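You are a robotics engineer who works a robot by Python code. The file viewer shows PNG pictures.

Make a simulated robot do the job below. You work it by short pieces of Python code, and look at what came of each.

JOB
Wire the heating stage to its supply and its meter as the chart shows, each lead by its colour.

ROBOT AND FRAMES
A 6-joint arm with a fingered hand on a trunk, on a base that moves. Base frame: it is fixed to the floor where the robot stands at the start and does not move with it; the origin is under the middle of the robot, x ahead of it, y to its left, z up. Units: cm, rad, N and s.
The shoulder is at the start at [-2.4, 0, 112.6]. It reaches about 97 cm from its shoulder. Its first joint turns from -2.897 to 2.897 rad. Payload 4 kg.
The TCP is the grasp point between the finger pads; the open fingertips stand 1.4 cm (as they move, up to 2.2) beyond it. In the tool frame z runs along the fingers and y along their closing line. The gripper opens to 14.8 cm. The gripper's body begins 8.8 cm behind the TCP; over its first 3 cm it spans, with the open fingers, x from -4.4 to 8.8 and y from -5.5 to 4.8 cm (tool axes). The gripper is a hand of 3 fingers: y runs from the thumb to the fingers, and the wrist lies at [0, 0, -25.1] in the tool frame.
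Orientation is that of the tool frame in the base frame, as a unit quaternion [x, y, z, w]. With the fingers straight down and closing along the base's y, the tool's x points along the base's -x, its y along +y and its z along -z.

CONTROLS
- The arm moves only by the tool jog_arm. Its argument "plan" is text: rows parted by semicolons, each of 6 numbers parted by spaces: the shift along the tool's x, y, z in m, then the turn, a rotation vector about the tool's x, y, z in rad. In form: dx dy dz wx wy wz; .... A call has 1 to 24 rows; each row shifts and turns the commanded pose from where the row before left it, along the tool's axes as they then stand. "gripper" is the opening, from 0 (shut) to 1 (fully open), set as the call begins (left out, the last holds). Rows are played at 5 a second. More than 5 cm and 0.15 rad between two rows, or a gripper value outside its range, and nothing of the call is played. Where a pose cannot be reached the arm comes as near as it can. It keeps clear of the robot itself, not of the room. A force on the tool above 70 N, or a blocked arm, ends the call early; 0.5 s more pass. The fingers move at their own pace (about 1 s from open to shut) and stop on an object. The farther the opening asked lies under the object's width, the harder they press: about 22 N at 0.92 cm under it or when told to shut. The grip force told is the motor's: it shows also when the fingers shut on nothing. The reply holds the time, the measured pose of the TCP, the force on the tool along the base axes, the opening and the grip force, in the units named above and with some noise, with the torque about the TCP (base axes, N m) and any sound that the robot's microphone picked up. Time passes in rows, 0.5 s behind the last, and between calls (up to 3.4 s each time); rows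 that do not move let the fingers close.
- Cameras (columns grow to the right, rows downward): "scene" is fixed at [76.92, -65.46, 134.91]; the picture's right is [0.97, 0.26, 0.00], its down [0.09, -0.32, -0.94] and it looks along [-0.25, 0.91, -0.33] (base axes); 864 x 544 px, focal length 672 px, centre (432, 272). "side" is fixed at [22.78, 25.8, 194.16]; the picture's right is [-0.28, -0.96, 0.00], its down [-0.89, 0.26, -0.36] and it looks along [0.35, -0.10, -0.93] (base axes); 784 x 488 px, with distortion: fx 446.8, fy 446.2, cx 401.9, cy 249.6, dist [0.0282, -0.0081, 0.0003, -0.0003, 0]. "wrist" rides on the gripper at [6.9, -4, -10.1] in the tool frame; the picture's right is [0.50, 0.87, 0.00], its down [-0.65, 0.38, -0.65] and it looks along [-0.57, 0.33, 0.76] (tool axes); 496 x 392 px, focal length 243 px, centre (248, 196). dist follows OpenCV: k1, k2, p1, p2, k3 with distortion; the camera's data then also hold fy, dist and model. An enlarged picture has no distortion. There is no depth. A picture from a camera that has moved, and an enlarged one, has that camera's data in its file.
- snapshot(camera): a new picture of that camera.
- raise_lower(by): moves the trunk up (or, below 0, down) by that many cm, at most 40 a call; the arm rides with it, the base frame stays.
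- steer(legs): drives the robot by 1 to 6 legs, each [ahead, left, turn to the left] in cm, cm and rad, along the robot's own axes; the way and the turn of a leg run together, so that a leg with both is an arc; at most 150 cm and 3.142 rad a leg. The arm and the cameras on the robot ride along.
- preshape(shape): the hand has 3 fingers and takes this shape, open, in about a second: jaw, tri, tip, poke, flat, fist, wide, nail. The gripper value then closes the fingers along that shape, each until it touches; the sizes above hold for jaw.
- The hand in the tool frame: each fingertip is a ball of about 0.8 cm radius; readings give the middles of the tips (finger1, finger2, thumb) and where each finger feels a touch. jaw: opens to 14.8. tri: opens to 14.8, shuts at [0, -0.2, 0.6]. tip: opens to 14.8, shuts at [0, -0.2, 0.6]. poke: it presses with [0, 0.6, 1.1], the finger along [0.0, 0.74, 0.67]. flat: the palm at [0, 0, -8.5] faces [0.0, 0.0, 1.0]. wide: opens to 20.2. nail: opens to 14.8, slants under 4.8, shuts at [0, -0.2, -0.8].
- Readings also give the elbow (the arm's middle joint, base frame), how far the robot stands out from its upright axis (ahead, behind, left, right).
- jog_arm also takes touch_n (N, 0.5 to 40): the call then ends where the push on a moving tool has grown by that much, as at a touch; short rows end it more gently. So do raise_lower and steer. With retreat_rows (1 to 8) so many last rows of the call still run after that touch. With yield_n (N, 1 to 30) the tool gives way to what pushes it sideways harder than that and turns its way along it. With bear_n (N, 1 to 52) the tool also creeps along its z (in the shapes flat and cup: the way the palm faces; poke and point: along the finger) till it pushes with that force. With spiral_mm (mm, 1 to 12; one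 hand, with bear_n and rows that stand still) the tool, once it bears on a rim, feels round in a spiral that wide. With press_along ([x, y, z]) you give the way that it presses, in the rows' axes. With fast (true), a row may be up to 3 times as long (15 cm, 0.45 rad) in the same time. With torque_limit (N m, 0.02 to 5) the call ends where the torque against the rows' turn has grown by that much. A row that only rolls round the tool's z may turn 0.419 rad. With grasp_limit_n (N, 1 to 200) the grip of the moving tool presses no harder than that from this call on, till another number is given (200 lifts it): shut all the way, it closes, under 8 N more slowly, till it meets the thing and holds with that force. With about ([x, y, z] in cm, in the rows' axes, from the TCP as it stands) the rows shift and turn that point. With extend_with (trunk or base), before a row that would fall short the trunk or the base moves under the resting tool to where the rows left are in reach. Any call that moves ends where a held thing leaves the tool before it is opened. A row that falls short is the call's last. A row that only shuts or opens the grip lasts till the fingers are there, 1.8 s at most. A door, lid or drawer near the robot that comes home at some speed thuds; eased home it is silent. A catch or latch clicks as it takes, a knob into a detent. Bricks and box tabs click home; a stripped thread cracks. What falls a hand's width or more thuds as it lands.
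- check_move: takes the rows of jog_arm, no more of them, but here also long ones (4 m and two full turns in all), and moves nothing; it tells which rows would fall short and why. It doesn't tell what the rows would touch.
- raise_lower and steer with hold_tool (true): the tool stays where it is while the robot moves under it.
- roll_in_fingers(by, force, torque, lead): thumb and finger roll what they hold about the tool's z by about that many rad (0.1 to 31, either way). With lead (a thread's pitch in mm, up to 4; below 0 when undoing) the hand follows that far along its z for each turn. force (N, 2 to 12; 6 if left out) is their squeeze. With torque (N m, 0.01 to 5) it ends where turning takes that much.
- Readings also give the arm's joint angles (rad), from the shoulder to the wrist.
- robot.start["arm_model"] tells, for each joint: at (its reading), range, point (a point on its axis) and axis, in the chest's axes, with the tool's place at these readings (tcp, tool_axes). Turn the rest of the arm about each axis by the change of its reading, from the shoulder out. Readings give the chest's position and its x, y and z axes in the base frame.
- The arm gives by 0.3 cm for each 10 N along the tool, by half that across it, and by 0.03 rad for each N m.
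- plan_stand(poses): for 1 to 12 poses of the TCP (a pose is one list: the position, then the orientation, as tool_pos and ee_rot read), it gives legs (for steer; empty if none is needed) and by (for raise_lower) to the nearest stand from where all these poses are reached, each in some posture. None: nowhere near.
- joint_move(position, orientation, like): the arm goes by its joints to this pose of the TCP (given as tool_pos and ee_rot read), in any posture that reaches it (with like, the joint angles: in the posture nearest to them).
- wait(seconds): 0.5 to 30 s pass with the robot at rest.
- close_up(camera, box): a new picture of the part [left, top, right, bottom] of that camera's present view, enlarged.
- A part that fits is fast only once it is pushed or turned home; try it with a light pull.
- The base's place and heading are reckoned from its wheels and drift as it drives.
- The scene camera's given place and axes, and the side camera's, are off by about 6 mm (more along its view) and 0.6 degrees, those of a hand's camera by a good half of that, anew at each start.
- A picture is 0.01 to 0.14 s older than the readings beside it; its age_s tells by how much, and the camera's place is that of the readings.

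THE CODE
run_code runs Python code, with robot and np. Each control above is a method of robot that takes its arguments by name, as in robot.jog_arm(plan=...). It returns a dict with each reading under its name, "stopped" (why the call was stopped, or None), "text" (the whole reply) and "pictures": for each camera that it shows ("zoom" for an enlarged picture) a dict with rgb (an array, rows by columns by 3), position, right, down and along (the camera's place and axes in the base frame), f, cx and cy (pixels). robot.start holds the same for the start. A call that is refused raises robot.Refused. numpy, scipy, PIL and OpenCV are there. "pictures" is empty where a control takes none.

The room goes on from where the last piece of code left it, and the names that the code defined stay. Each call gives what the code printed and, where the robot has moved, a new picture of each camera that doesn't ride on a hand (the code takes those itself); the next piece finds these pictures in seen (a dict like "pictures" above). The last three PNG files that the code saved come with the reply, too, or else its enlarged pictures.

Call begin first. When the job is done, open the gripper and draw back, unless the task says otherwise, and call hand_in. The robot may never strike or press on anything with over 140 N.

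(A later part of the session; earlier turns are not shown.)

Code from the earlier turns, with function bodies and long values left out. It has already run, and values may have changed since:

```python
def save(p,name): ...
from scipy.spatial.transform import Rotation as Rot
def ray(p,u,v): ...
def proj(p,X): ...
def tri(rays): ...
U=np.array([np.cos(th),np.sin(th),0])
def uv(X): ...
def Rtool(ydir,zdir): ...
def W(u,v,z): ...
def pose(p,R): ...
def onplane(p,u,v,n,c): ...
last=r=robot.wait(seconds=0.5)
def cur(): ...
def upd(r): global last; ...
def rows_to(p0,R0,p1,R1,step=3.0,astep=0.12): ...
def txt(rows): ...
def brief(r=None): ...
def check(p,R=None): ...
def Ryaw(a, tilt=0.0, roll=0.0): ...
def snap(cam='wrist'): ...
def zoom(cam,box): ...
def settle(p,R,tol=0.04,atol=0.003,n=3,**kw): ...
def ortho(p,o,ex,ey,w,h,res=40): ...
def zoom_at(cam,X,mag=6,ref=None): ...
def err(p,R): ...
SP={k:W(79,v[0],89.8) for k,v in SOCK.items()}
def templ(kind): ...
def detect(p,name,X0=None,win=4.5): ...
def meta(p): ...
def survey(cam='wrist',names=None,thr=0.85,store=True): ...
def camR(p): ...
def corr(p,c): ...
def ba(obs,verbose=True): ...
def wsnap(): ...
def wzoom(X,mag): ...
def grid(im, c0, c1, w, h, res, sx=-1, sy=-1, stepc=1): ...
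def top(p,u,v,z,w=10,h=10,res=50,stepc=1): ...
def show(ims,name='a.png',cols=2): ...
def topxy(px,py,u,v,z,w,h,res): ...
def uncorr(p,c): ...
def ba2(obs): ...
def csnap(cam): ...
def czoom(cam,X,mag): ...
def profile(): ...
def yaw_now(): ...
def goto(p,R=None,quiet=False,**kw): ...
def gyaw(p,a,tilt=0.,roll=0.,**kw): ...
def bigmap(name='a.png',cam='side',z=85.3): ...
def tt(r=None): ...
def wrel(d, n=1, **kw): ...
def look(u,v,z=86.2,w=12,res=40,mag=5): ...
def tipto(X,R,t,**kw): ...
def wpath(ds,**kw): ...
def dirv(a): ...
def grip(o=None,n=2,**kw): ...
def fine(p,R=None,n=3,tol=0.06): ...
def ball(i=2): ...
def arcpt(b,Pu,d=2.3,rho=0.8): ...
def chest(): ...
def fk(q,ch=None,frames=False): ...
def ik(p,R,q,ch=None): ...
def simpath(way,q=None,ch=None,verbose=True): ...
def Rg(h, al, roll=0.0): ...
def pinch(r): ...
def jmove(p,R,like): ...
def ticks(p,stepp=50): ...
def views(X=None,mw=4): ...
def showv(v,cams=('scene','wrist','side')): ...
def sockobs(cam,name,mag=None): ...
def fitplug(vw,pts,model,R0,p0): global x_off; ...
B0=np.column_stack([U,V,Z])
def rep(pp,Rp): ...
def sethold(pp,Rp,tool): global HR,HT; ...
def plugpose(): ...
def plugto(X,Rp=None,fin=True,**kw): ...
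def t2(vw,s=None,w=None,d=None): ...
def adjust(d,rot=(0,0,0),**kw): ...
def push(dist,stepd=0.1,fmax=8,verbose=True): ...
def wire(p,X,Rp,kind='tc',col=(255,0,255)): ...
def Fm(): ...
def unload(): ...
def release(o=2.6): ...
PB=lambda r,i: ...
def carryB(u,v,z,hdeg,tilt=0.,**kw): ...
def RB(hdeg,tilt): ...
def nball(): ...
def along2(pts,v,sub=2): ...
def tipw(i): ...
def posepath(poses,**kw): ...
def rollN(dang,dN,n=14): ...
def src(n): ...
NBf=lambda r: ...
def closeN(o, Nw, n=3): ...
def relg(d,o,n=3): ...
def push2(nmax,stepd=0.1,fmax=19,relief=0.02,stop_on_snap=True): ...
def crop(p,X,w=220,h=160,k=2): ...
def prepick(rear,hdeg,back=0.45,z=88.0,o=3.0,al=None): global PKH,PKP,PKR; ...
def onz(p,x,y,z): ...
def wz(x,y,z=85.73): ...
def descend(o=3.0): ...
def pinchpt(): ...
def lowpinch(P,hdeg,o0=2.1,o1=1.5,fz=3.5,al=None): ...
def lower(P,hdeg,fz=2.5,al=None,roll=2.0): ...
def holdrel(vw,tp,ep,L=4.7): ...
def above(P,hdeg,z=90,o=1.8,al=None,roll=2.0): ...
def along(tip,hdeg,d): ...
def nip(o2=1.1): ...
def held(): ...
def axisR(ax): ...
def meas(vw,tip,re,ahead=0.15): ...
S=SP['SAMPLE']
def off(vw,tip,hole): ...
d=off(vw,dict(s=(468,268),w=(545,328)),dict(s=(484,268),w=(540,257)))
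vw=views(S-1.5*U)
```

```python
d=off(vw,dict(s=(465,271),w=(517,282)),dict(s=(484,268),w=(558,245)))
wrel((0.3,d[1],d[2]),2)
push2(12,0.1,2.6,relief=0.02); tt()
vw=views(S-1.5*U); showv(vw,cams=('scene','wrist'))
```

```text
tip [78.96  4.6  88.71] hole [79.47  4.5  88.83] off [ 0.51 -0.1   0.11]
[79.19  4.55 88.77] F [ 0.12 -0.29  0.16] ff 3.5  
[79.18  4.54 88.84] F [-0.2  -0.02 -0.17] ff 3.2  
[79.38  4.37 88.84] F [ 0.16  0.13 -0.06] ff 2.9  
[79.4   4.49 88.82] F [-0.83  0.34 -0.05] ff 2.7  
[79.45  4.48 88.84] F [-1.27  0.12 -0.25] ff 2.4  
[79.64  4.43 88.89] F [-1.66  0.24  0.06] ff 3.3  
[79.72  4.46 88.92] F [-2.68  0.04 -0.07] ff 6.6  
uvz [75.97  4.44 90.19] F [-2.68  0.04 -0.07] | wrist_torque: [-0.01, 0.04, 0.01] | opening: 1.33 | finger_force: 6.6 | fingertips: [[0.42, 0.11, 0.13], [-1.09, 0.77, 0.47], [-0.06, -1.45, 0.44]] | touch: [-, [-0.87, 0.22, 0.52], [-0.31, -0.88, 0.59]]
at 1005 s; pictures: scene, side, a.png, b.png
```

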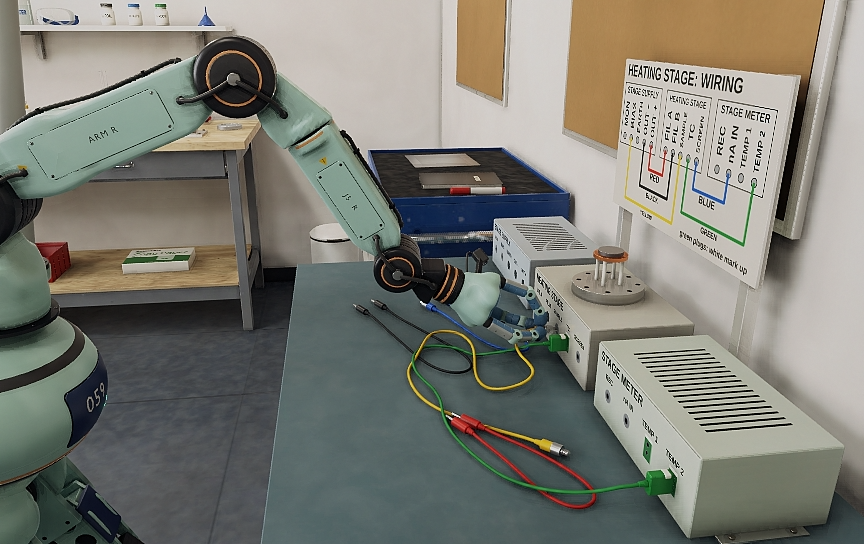

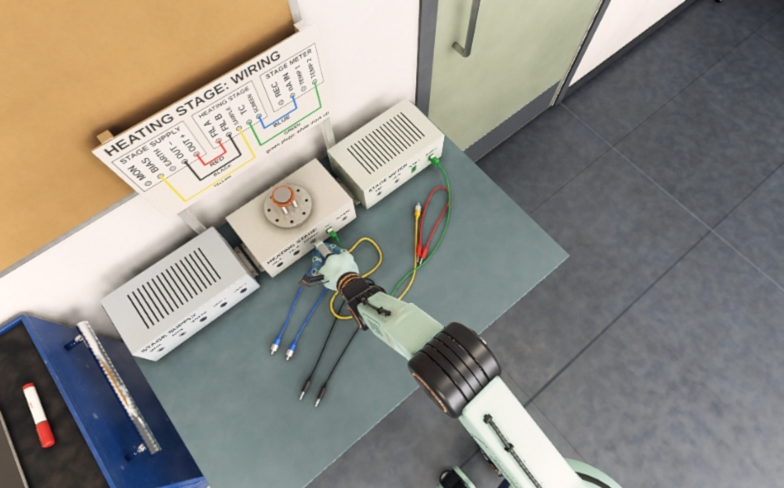

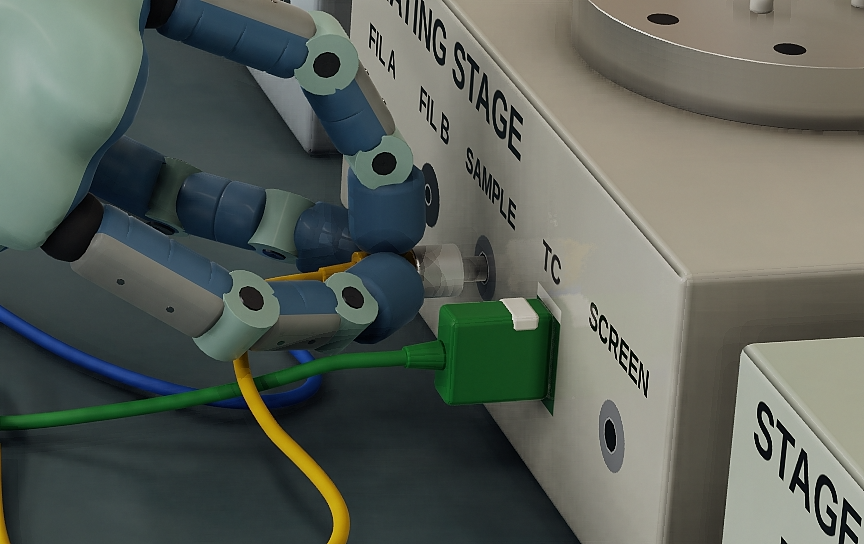

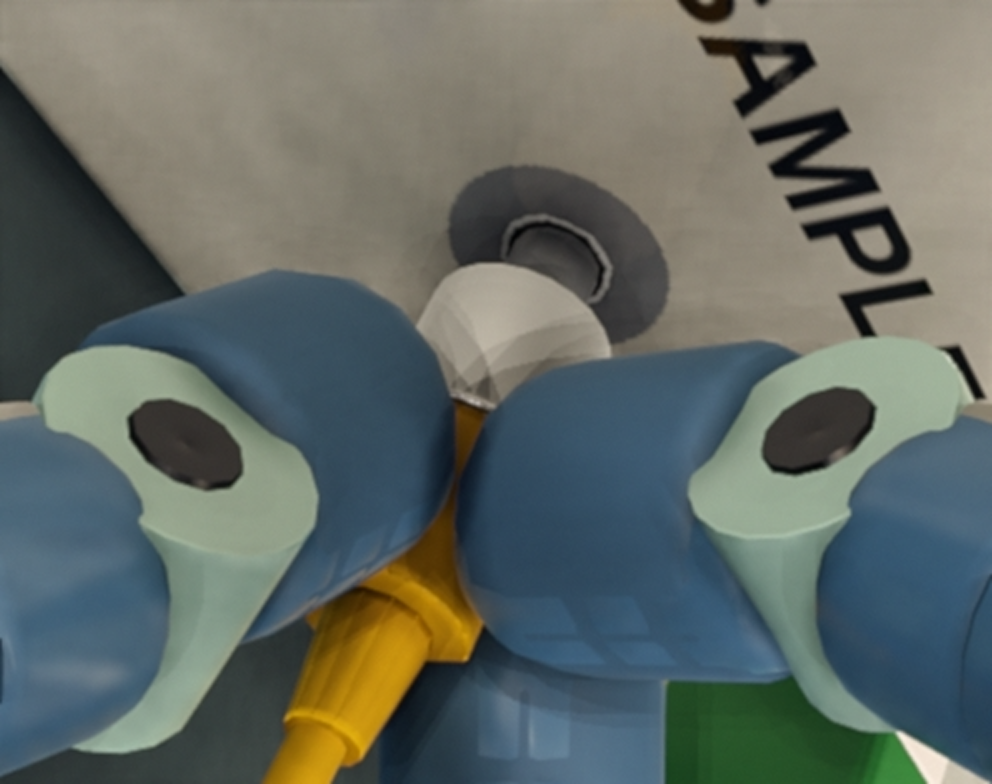

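```python
push2(5,0.1,6.5,relief=0.02); tt()
vw=views(S-1.5*U); showv(vw,cams=('scene','wrist'))
```

```text
[79.77  4.39 88.91] F [-3.56  0.08  0.03] ff 4.7  
[79.99  4.45 88.89] F [-4.34  0.14  0.1 ] ff 6.3  
[80.14  4.47 88.99] F [-4.33  0.04  0.4 ] ff 7.3  
[80.14  4.47 88.99] F [-4.31 -0.42  0.27] ff 7.9  
[80.08  4.45 88.69] F [-6.11 -0.4  -0.01] ff 7.2  
uvz [76.33  4.42 89.98] F [-6.11 -0.4  -0.01] | wrist_torque: [-0.03, 0.05, -0.03] | opening: 1.4 | finger_force: 7.2 | fingertips: [[0.48, 0.17, 0.1], [-1.09, 0.77, 0.47], [-0.03, -1.35, 0.47]] | touch: [-, [-0.89, 0.22, 0.55], [-0.36, -0.87, 0.42]]
at 1010 s; pictures: scene, side, a.png, b.png
```

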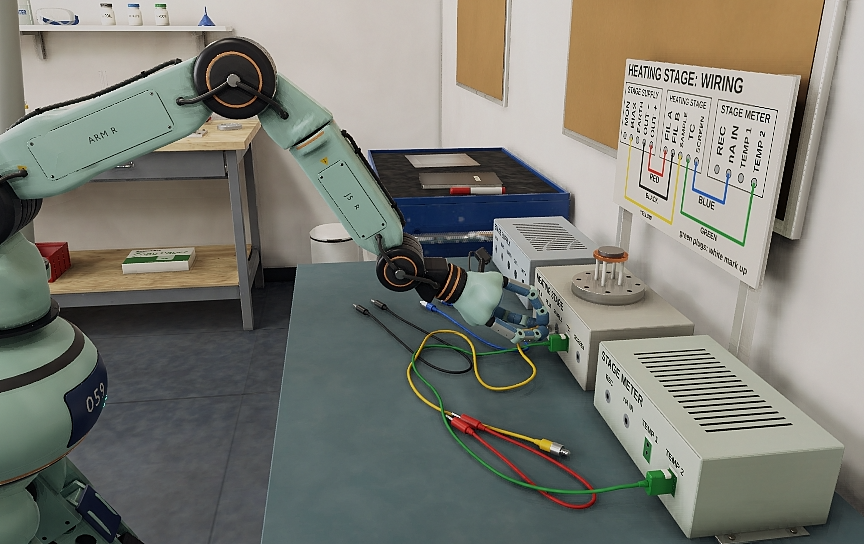

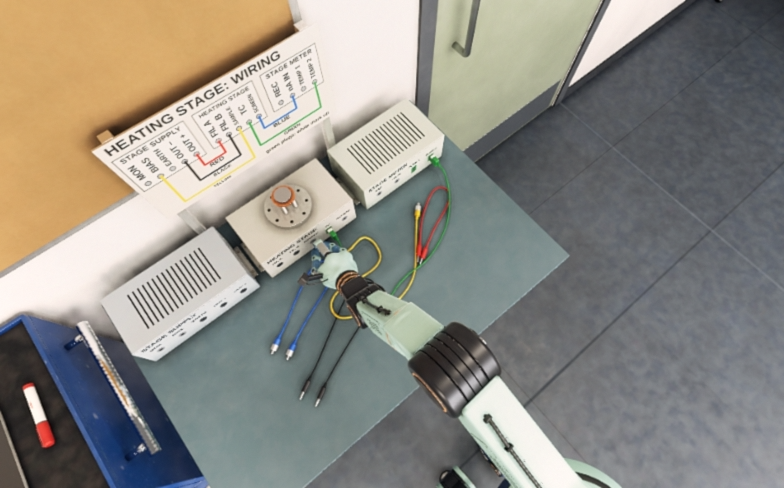

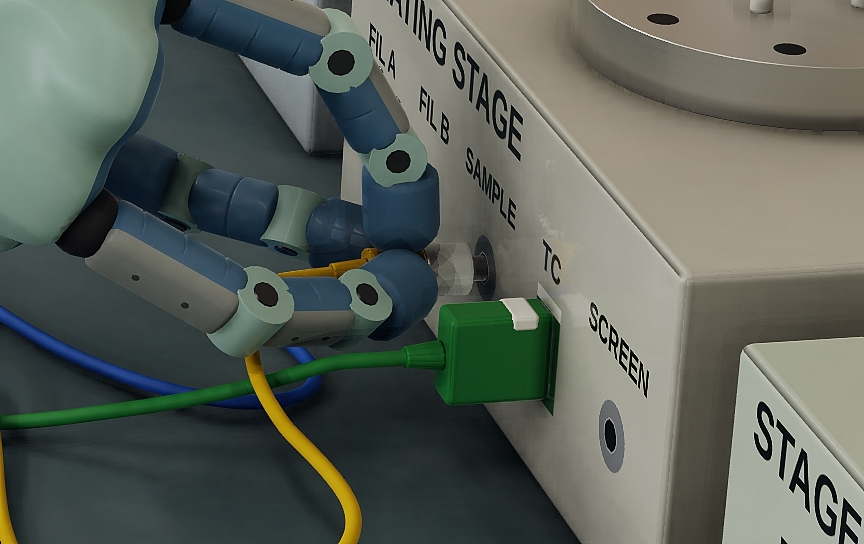

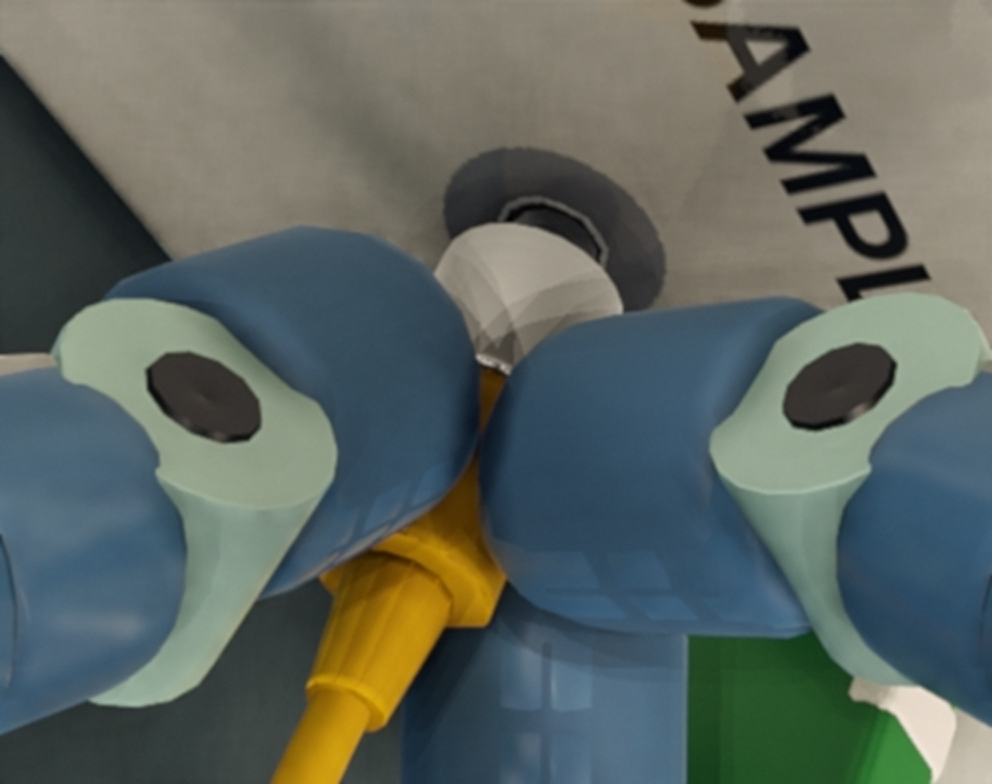

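```python
grip(0.65,3); tt()
F,hd=push2(14,0.1,17,relief=0.02); tt()
vw=views(S-1.5*U); showv(vw,cams=('scene','wrist'))
```

```text
uvz [76.62  4.48 90.32] F [-3.75 -0.1   1.25] | wrist_torque: [0.0, 0.0, -0.01] | opening: 1.12 | finger_force: 12.9 | fingertips: [[0.51, 0.21, 0.22], [-0.81, 0.75, 0.51], [-0.02, -1.16, 0.38]] | touch: [-, -, [-0.39, -0.68, 0.6]]
[80.39  4.49 89.03] F [-4.26 -1.22  3.08] ff 5.3  
[80.4   4.5  89.08] F [-4.83 -1.81  1.94] ff 4.8  
[80.41  4.39 89.15] F [-5.59 -1.    1.46] ff 4.9  
[80.42  4.39 89.15] F [-7.1  -1.44  2.74] ff 4.9  
[80.43  4.37 89.15] F [-8.98 -0.03  2.67] ff 5.0  
[80.4   4.34 89.15] F [-11.29   0.67   1.73] ff 5.3  
[80.42  4.32 89.19] F [-12.9    1.19   1.9 ] ff 5.5  
[80.64  4.25 89.17] F [-14.24  -0.74   2.94] ff 5.6  
[80.77  4.16 89.27] F [-14.21  -1.41   1.89] ff 5.2  
[80.81  4.13 89.31] F [-15.24  -0.97   2.35] ff 4.8  
[80.75  4.15 89.48] F [-15.32  -1.59   2.32] ff 4.6  
[80.85  4.15 89.53] F [-17.04  -1.56   2.62] ff 11.5  
uvz [77.11  4.13 90.84] F [-17.04  -1.56   2.62] | wrist_torque: [-0.12, 0.21, -0.05] | opening: 1.12 | finger_force: 11.5 | fingertips: [[0.27, 0.11, 0.06], [-1.05, 0.28, 0.28], [-0.04, -1.24, 0.51]] | touch: [-, [-0.94, -0.14, 1.04], [-0.37, -1.2, 1.16]]
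at 1022 s; pictures: scene, side, a.png, b.png
```

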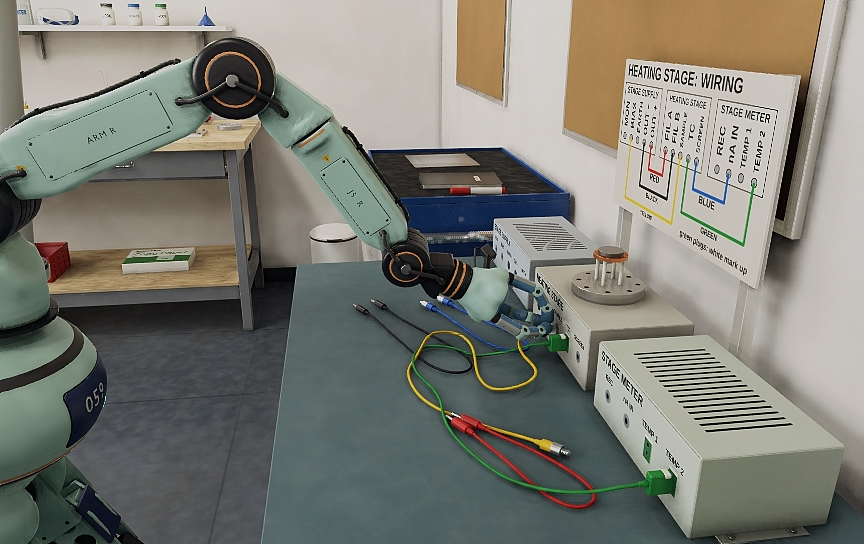

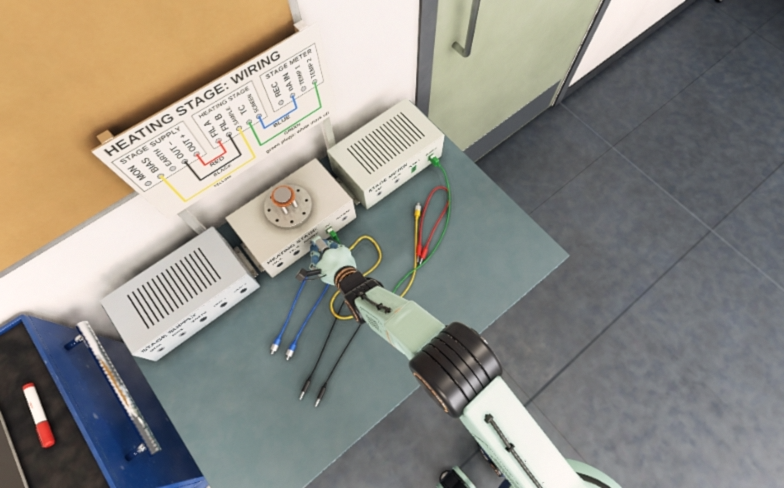

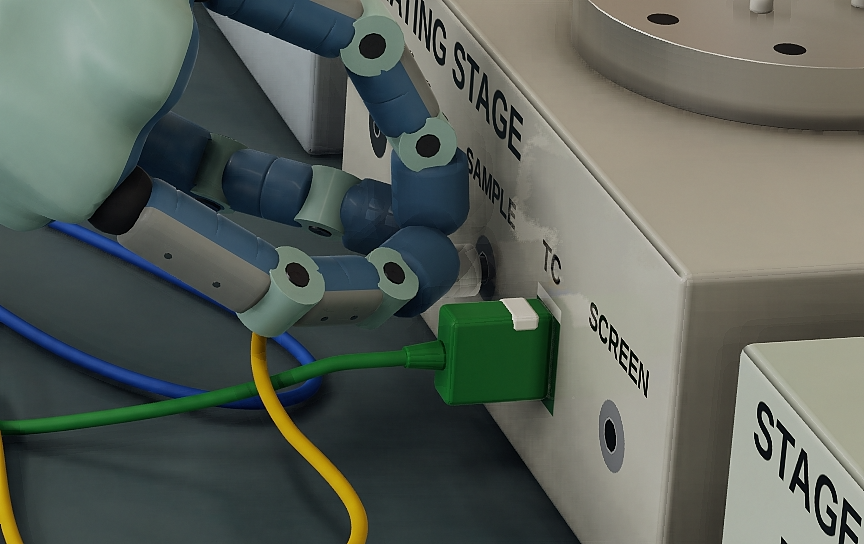

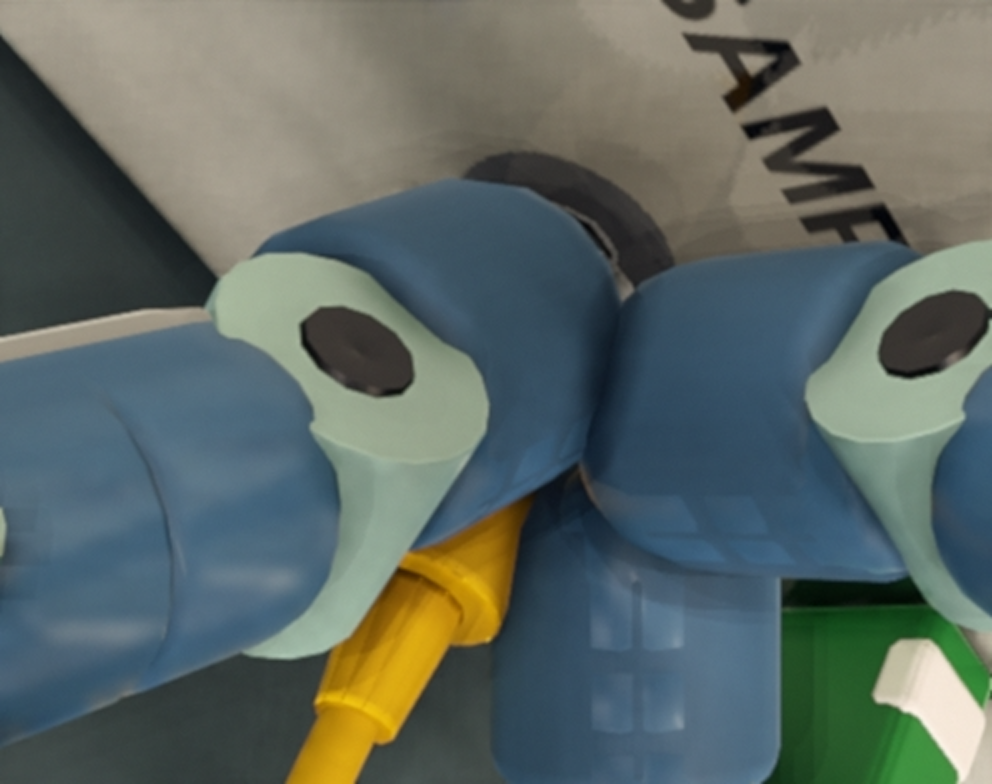

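```python
print(unload())
grip(2.6,3); tt()
r=wrel((-0.8,0.2,0),3)
if r['stopped']: r=wrel((-0.8,0.2,0),3)
tt(); print([tipw(i) for i in range(3)])
vw=views(S-1.5*U); showv(vw,cams=('scene','wrist'))
```

```text
[-1.71  0.83  0.78]
uvz [77.28  4.29 90.64] F [-1.17  0.1  -0.02] | wrist_torque: [0.04, -0.01, -0.02] | opening: 2.69 | finger_force: 0.0 | fingertips: [[1.68, 1.03, 0.6], [-1.77, 1.01, 0.69], [0.05, -2.06, 0.62]] | touch: [[2.04, 0.97, 1.31], -, -]
uvz [76.6   4.46 90.6 ] F [ 0.68 -0.18  1.1 ] | wrist_torque: [0.04, -0.01, -0.01] | opening: 2.76 | finger_force: 0.1 | fingertips: [[1.74, 1.12, 0.6], [-1.77, 1.01, 0.69], [0.05, -2.06, 0.62]]
[array([78.06,  4.31, 92.18]), array([76.69,  2.69, 89.38]), array([76.78,  6.26, 89.43])]
at 1029 s; pictures: scene, side, a.png, b.png
```

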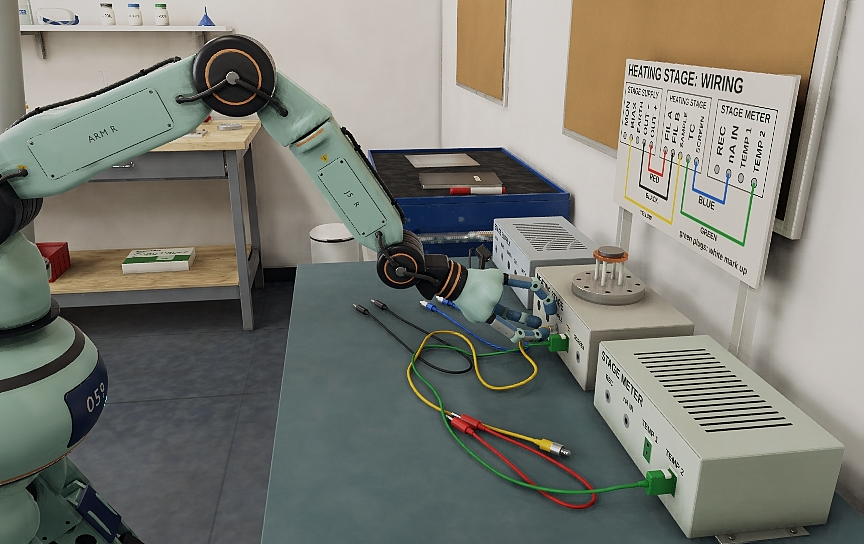

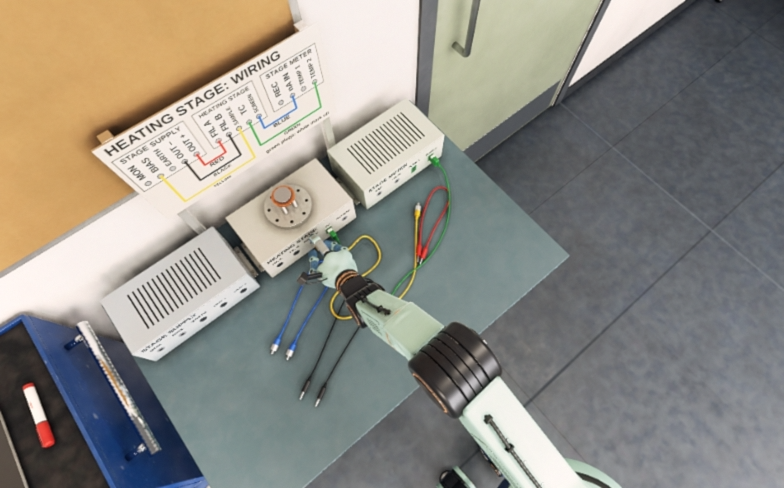

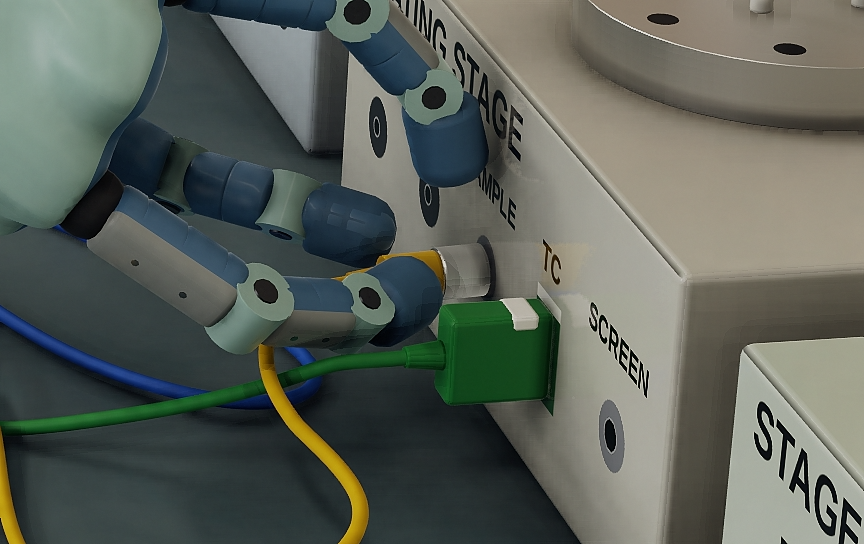

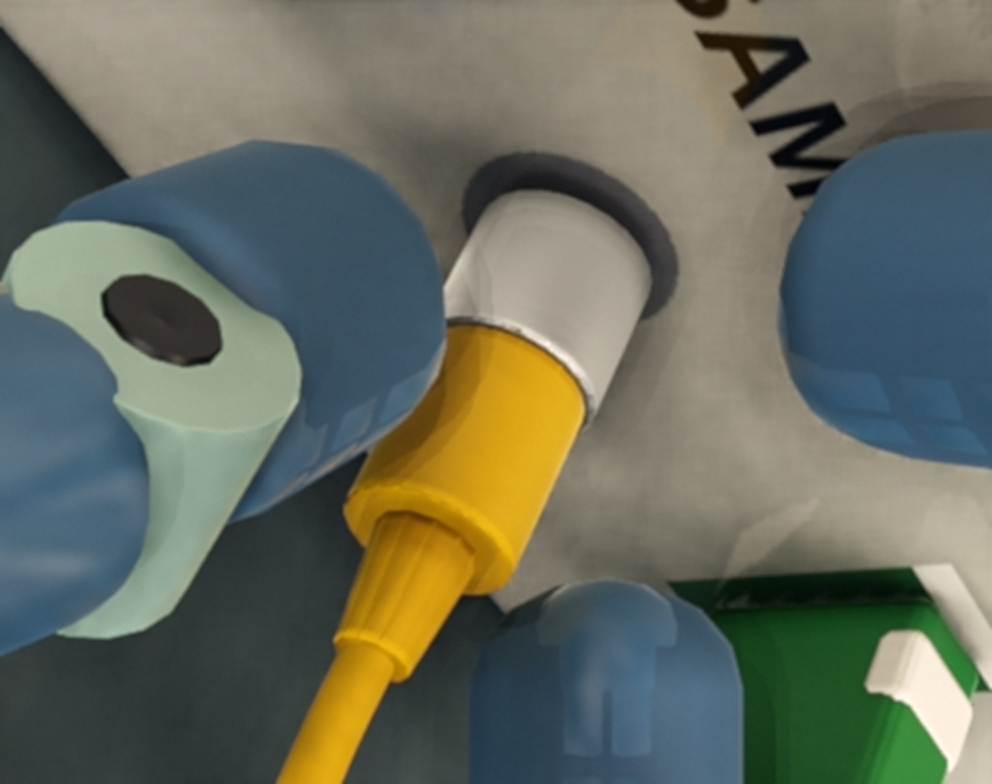

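```python
_upd0=globals().get('_upd0',upd)
HEARD=[]
def upd(r):
    r=_upd0(r)
    for l in r['text'].split('\n'):
        if l.lower().startswith('heard'): HEARD.append((r.get('t'),l)); print('   ***',l)
    if r['stopped'] and 'as much as was asked' not in r['stopped']: print('   !!!',r['stopped'])
    return r
A75=np.radians(74)
def regrasp(S,back,dz=-0.25,al=A75,o=0.5):
    # pinch point 'back' cm in front of the panel, dz from the axis
    R=Rg(0,al); s=uv(S)
    X=W(s[0]-back,s[1],s[2]+dz)
    tipto(X,R,pinch(1.4),step=0.3,astep=0.04,touch_n=4,quiet=True); 
    if not last['stopped']: fine(X-R@pinch(1.4),R,n=2,tol=0.08)
    tt(); print([tipw(i) for i in range(3)])
    for oo in (1.9,1.4,0.95,o):
        grip(oo,2); F=Fm(); wrel((0,np.clip(F[1]*0.02,-.15,.15),np.clip(F[2]*0.015,-.1,.1)),1)
    tt(); print([tipw(i) for i in range(3)])
regrasp(S+W(0,0.08,0),2.55)
vw=views(S-1.5*U); showv(vw,cams=('scene','wrist'))
```

```text
uvz [76.49  4.39 89.4 ] F [-0.33  0.25  1.2 ] | wrist_torque: [-0.04, -0.01, -0.02] | opening: 2.74 | finger_force: 0.0 | fingertips: [[1.74, 1.12, 0.6], [-1.82, 1.02, 0.43], [0.05, -2.06, 0.62]]
[array([77.64,  4.28, 91.22]), array([76.61,  2.6 , 88.25]), array([76.81,  6.2 , 88.29])]
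uvz [76.39  4.35 89.48] F [0.3 0.2 0.7] | wrist_torque: [0.02, 0.0, 0.0] | opening: 1.18 | finger_force: 10.7 | fingertips: [[0.72, 0.51, 0.43], [-1.09, 0.76, 0.51], [-0.03, -1.27, 0.45]] | touch: [[0.44, 0.14, 0.6], [-0.74, 0.26, 0.52], [-0.05, -0.81, 0.61]]
[array([77.04,  4.26, 90.21]), array([76.73,  3.15, 88.79]), array([76.63,  5.44, 88.73])]
at 1040 s; pictures: scene, side, a.png, b.png
```

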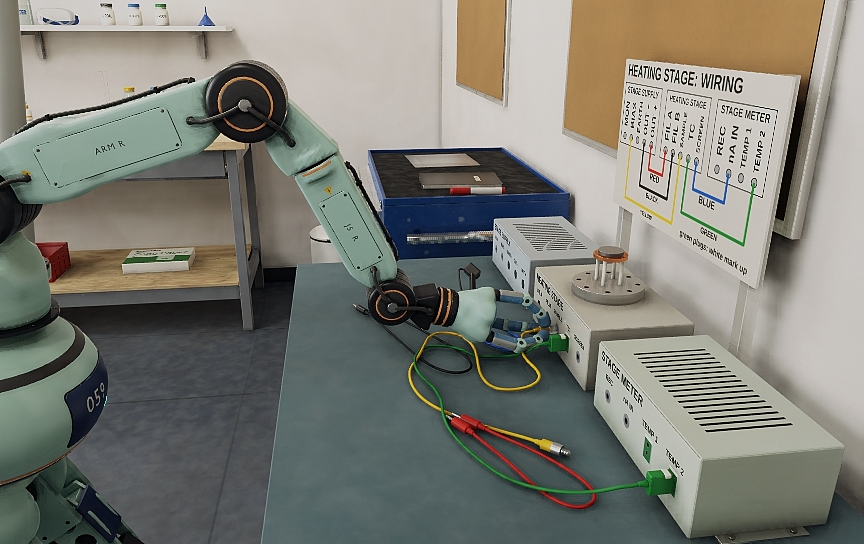

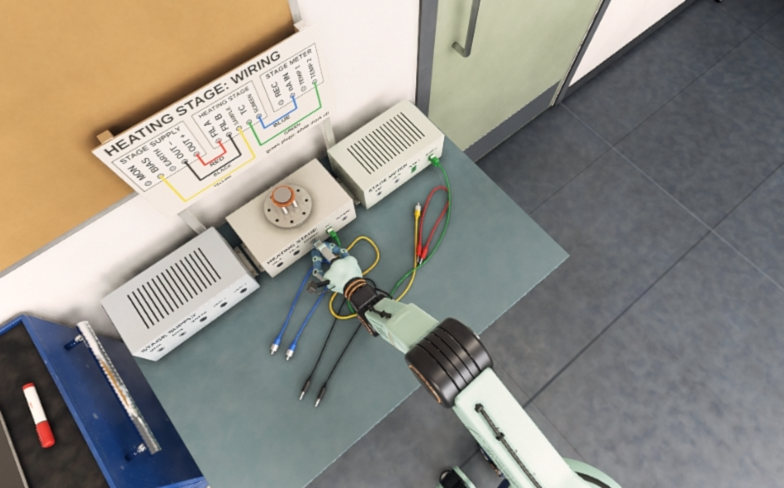

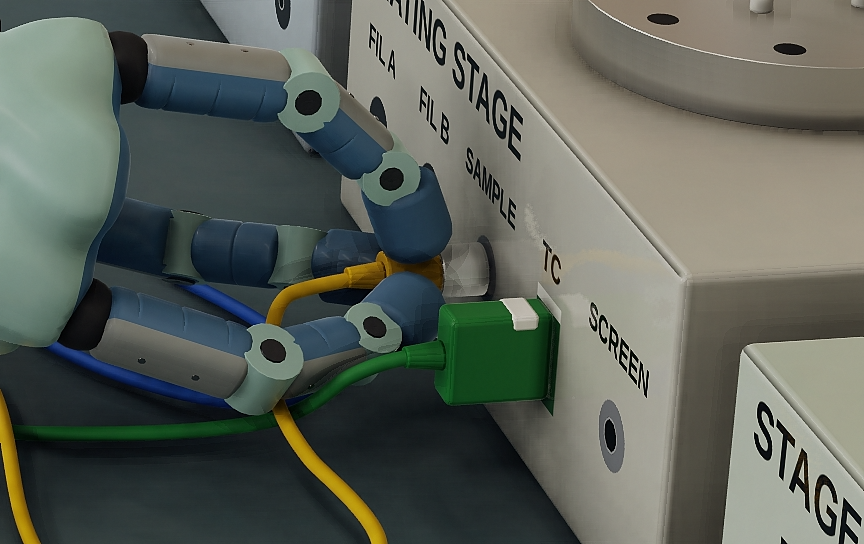

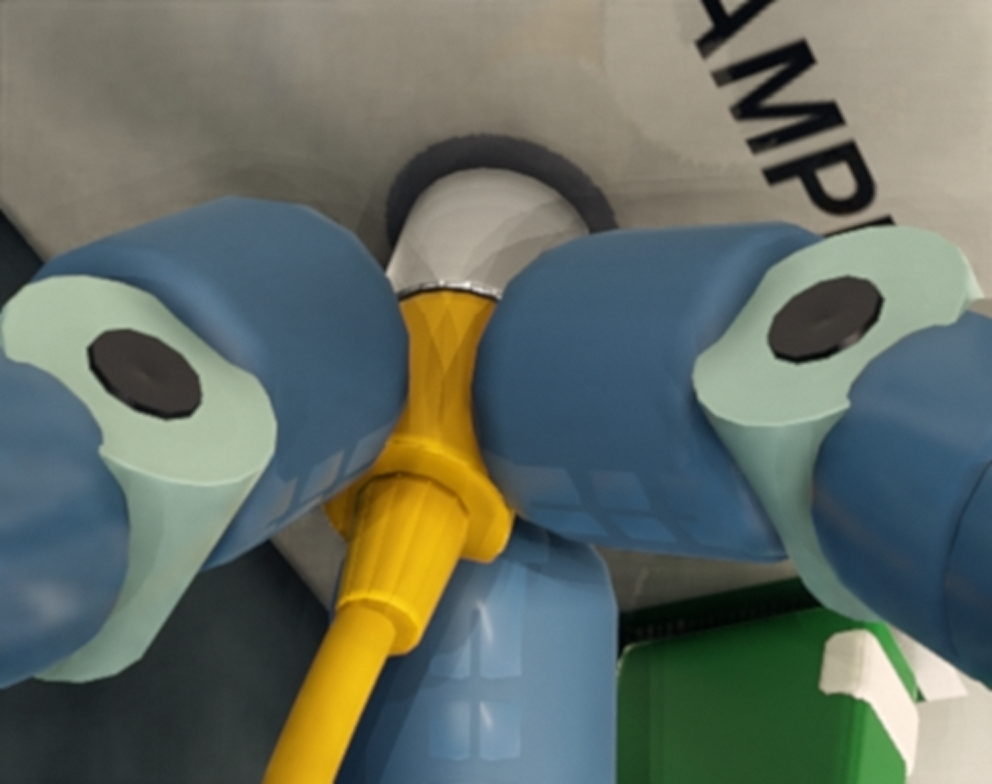

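```python
grip(0.15,3); tt()
F,hd=push2(16,0.1,22,relief=0.02,stop_on_snap=False); tt()
vw=views(S-1.5*U); showv(vw,cams=('scene','wrist'))
```

```text
uvz [76.4   4.37 89.49] F [0.03 0.49 0.72] | wrist_torque: [0.0, -0.02, 0.03] | opening: 1.1 | finger_force: 15.6 | fingertips: [[0.65, 0.54, 0.42], [-1.09, 0.76, 0.51], [-0.03, -1.27, 0.45]] | touch: [[0.42, 0.18, 0.65], [-0.7, 0.29, 0.5], [-0.15, -0.8, 0.5]]
[80.34  4.55 88.96] F [-1.7   0.57  0.21] ff 16.6  
[80.35  4.61 88.78] F [-4.03  0.86  0.29] ff 21.9  
[80.36  4.6  88.77] F [-5.22  0.82  1.18] ff 22.0  
[80.36  4.6  88.75] F [-6.88  1.04  1.26] ff 22.0  
[80.41  4.64 88.8 ] F [-9.06  0.13  0.77] ff 22.0  
[80.57  4.69 88.94] F [-9.86  0.3   0.73] ff 21.8  
[80.57  4.69 88.94] F [-9.78  0.2   0.21] ff 22.2  
[80.58  4.7  88.95] F [-11.5    0.56   0.22] ff 22.5  
[80.62  4.71 88.94] F [-15.55   0.34   0.58] ff 21.6  
[80.61  4.65 88.87] F [-17.73   0.22   0.71] ff 22.1  
[80.61  4.66 88.86] F [-18.61   0.31   0.61] ff 22.4  
[80.61  4.66 88.86] F [-18.4    0.42   0.27] ff 22.1  
[80.64  4.69 88.86] F [-22.44  -0.64   1.55] ff 21.8  
uvz [76.73  4.5  89.45] F [-22.44  -0.64   1.55] | wrist_torque: [0.01, 0.02, -0.01] | opening: 1.18 | finger_force: 21.8 | fingertips: [[0.63, 0.42, 0.27], [-0.99, 0.73, 0.44], [-0.03, -1.21, 0.56]] | touch: [[0.28, 0.22, 0.77], [-0.71, 0.25, 0.35], [-0.21, -0.82, 0.49]]
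at 1053 s; pictures: scene, side, a.png, b.png
```

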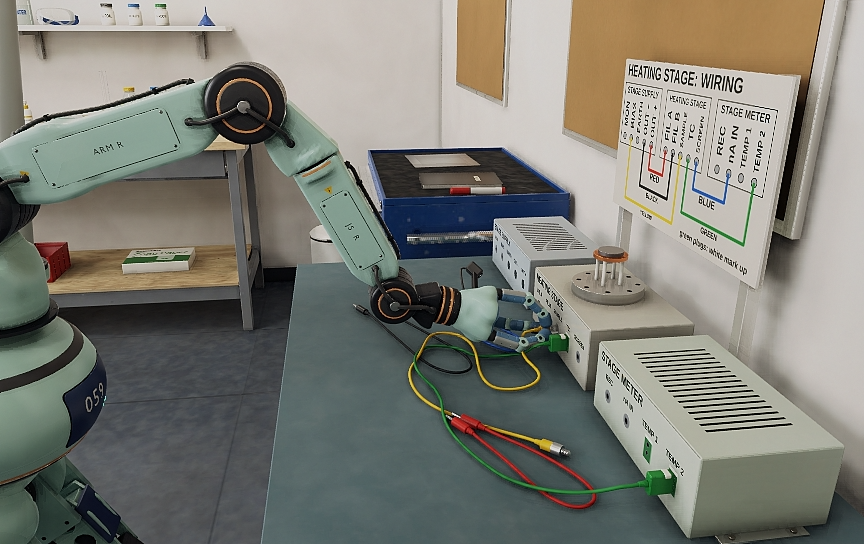

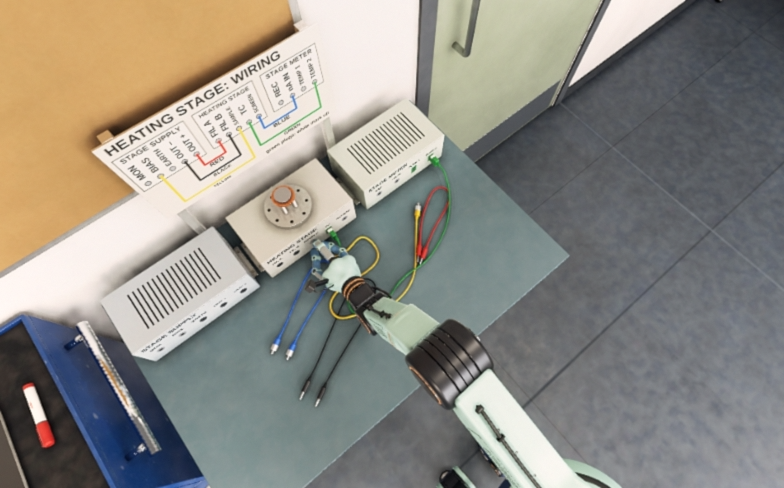

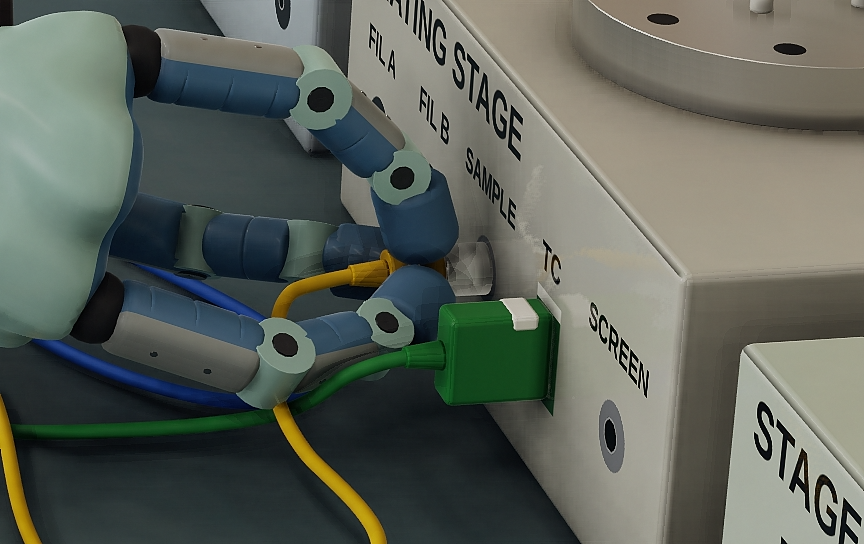

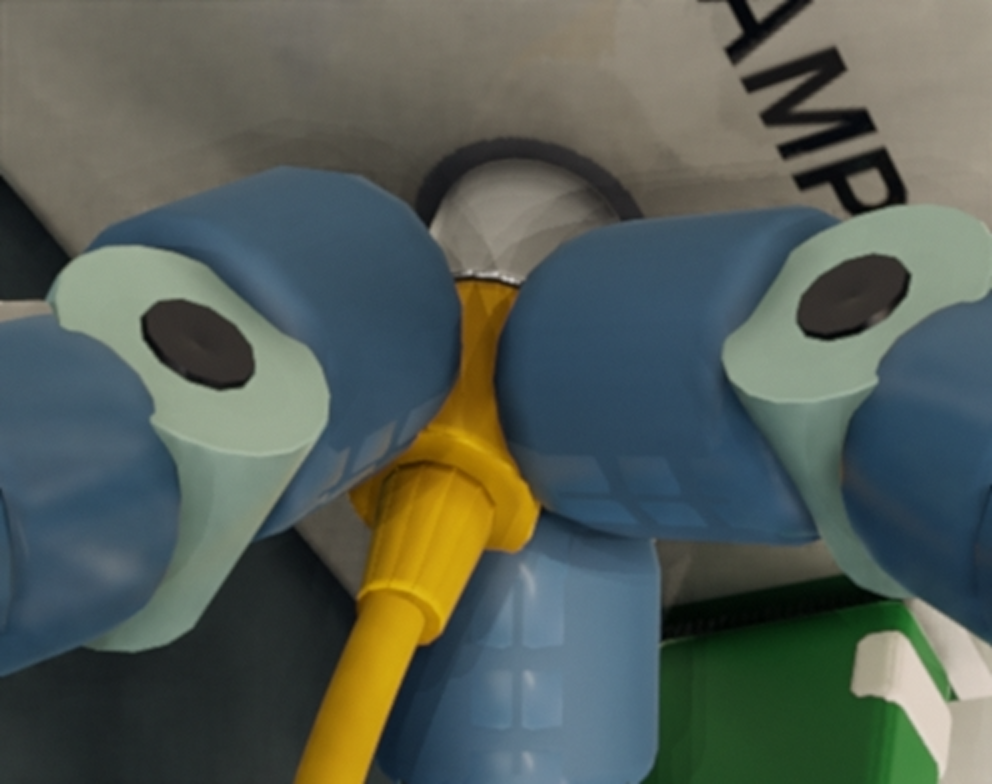

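```python
print(unload())
for i in range(10):
    r=wrel((-0.08,0,0),1); F=Fm(); print(uv(cur()[0]),F)
    if F[0]>8: break
a=czoom('scene',S-1.5*U,6); show([a],'a.png')
```

```text
[-1.24  0.06 -2.87]
[76.5   4.55 89.43] [ 0.34 -0.52 -1.12]
[76.5   4.56 89.47] [ 2.22 -0.59 -1.67]
[76.49  4.56 89.45] [ 4.11 -0.84 -0.57]
[76.47  4.57 89.45] [ 6.34 -0.88 -0.61]
[76.44  4.6  89.46] [ 8.51 -0.86 -0.99]
at 1065 s; pictures: scene, side, a.png
```

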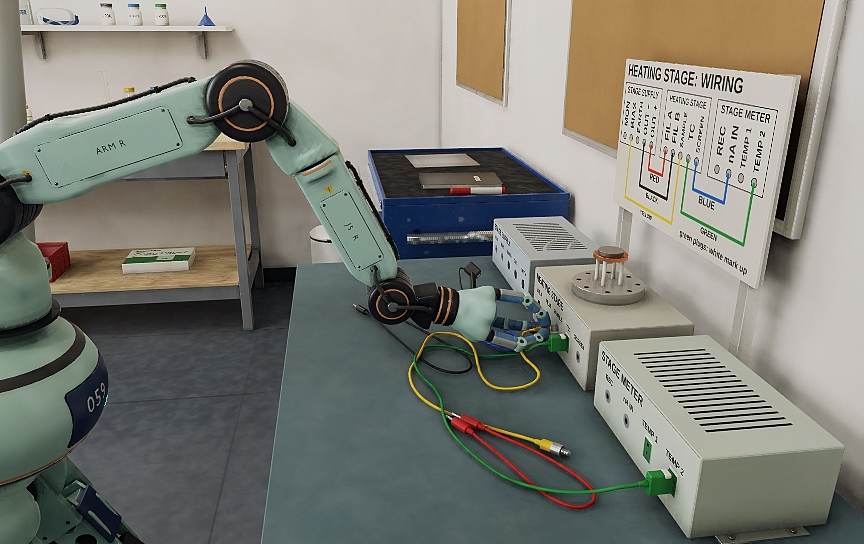

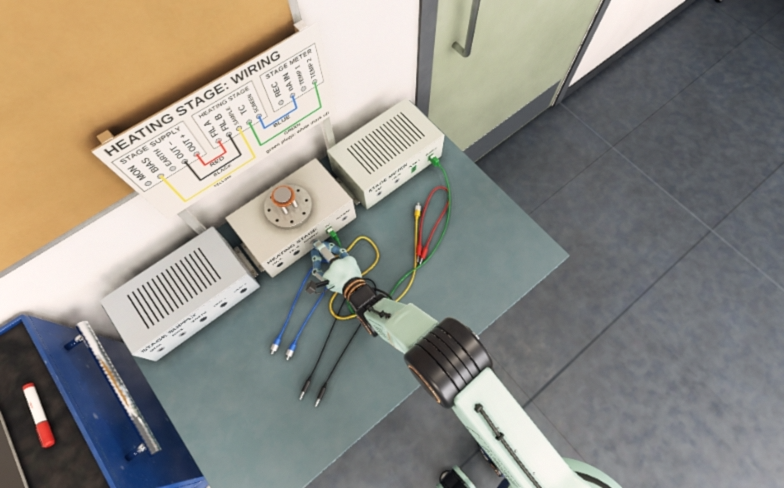

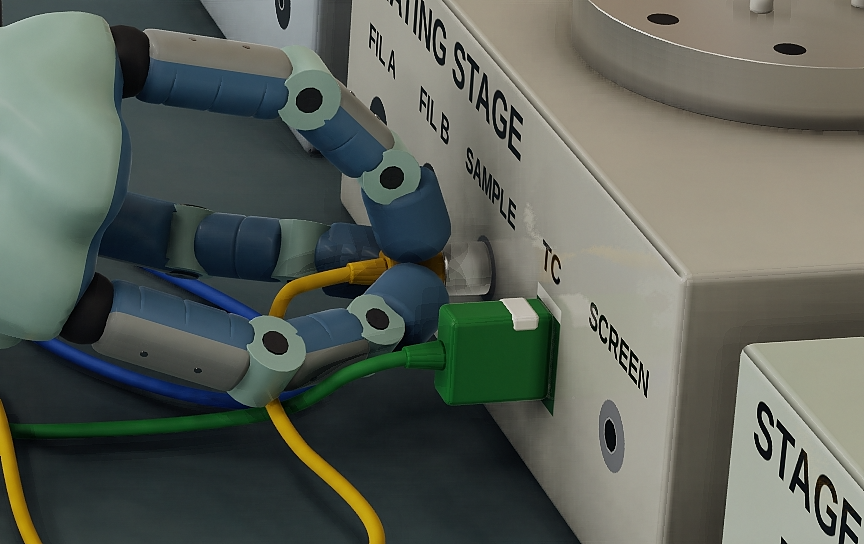

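```python
def letgo(o=2.5):
    print('unloaded',unload())
    grip(o,3); tt()
    for d,n in (((-1.5,0,0.6),4),((-1.5,0,3),4),((-2,0,4),3)):
        r=wrel(d,n)
        if r['stopped']: wrel(d,n)
    tt()
wrel((0.6,0,0),3)
F,hd=push2(10,0.12,19,relief=0.02,stop_on_snap=False)
letgo()
show([crop(czoom('scene',S-1.5*U,6),S-1.5*U,130,90,3)],'b.png')
bigmap('a.png')
```

```text
[80.39  4.71 89.01] F [-6.26  0.66 -0.05] ff 22.5  
[80.53  4.63 88.99] F [-8.37  0.63  0.2 ] ff 21.8  
[80.57  4.66 88.98] F [-11.39   0.09  -0.17] ff 22.4  
[80.54  4.77 88.95] F [-13.95  -1.88   0.46] ff 21.8  
[80.55  4.76 88.94] F [-15.15  -0.88   0.7 ] ff 22.1  
[80.57  4.77 88.96] F [-17.92  -1.91  -0.34] ff 22.1  
[80.58  4.74 88.96] F [-20.01  -0.44   0.89] ff 21.8  
unloaded [-2.42  2.62 -0.34]
uvz [76.67  4.33 89.59] F [-0.36  1.29  0.75] | wrist_torque: [-0.05, -0.02, -0.03] | opening: 2.53 | finger_force: 0.0 | fingertips: [[1.84, 1.13, 0.54], [-1.91, 1.05, 0.64], [0.0, -1.99, 0.64]]
uvz [71.57  4.56 97.13] F [-0.21  0.53  0.2 ] | wrist_torque: [-0.02, -0.01, -0.03] | opening: 2.46 | finger_force: 0.0 | fingertips: [[1.84, 1.13, 0.54], [-1.68, 0.99, 0.7], [0.0, -1.99, 0.64]]
at 1082 s; pictures: scene, side, b.png, a.png
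```

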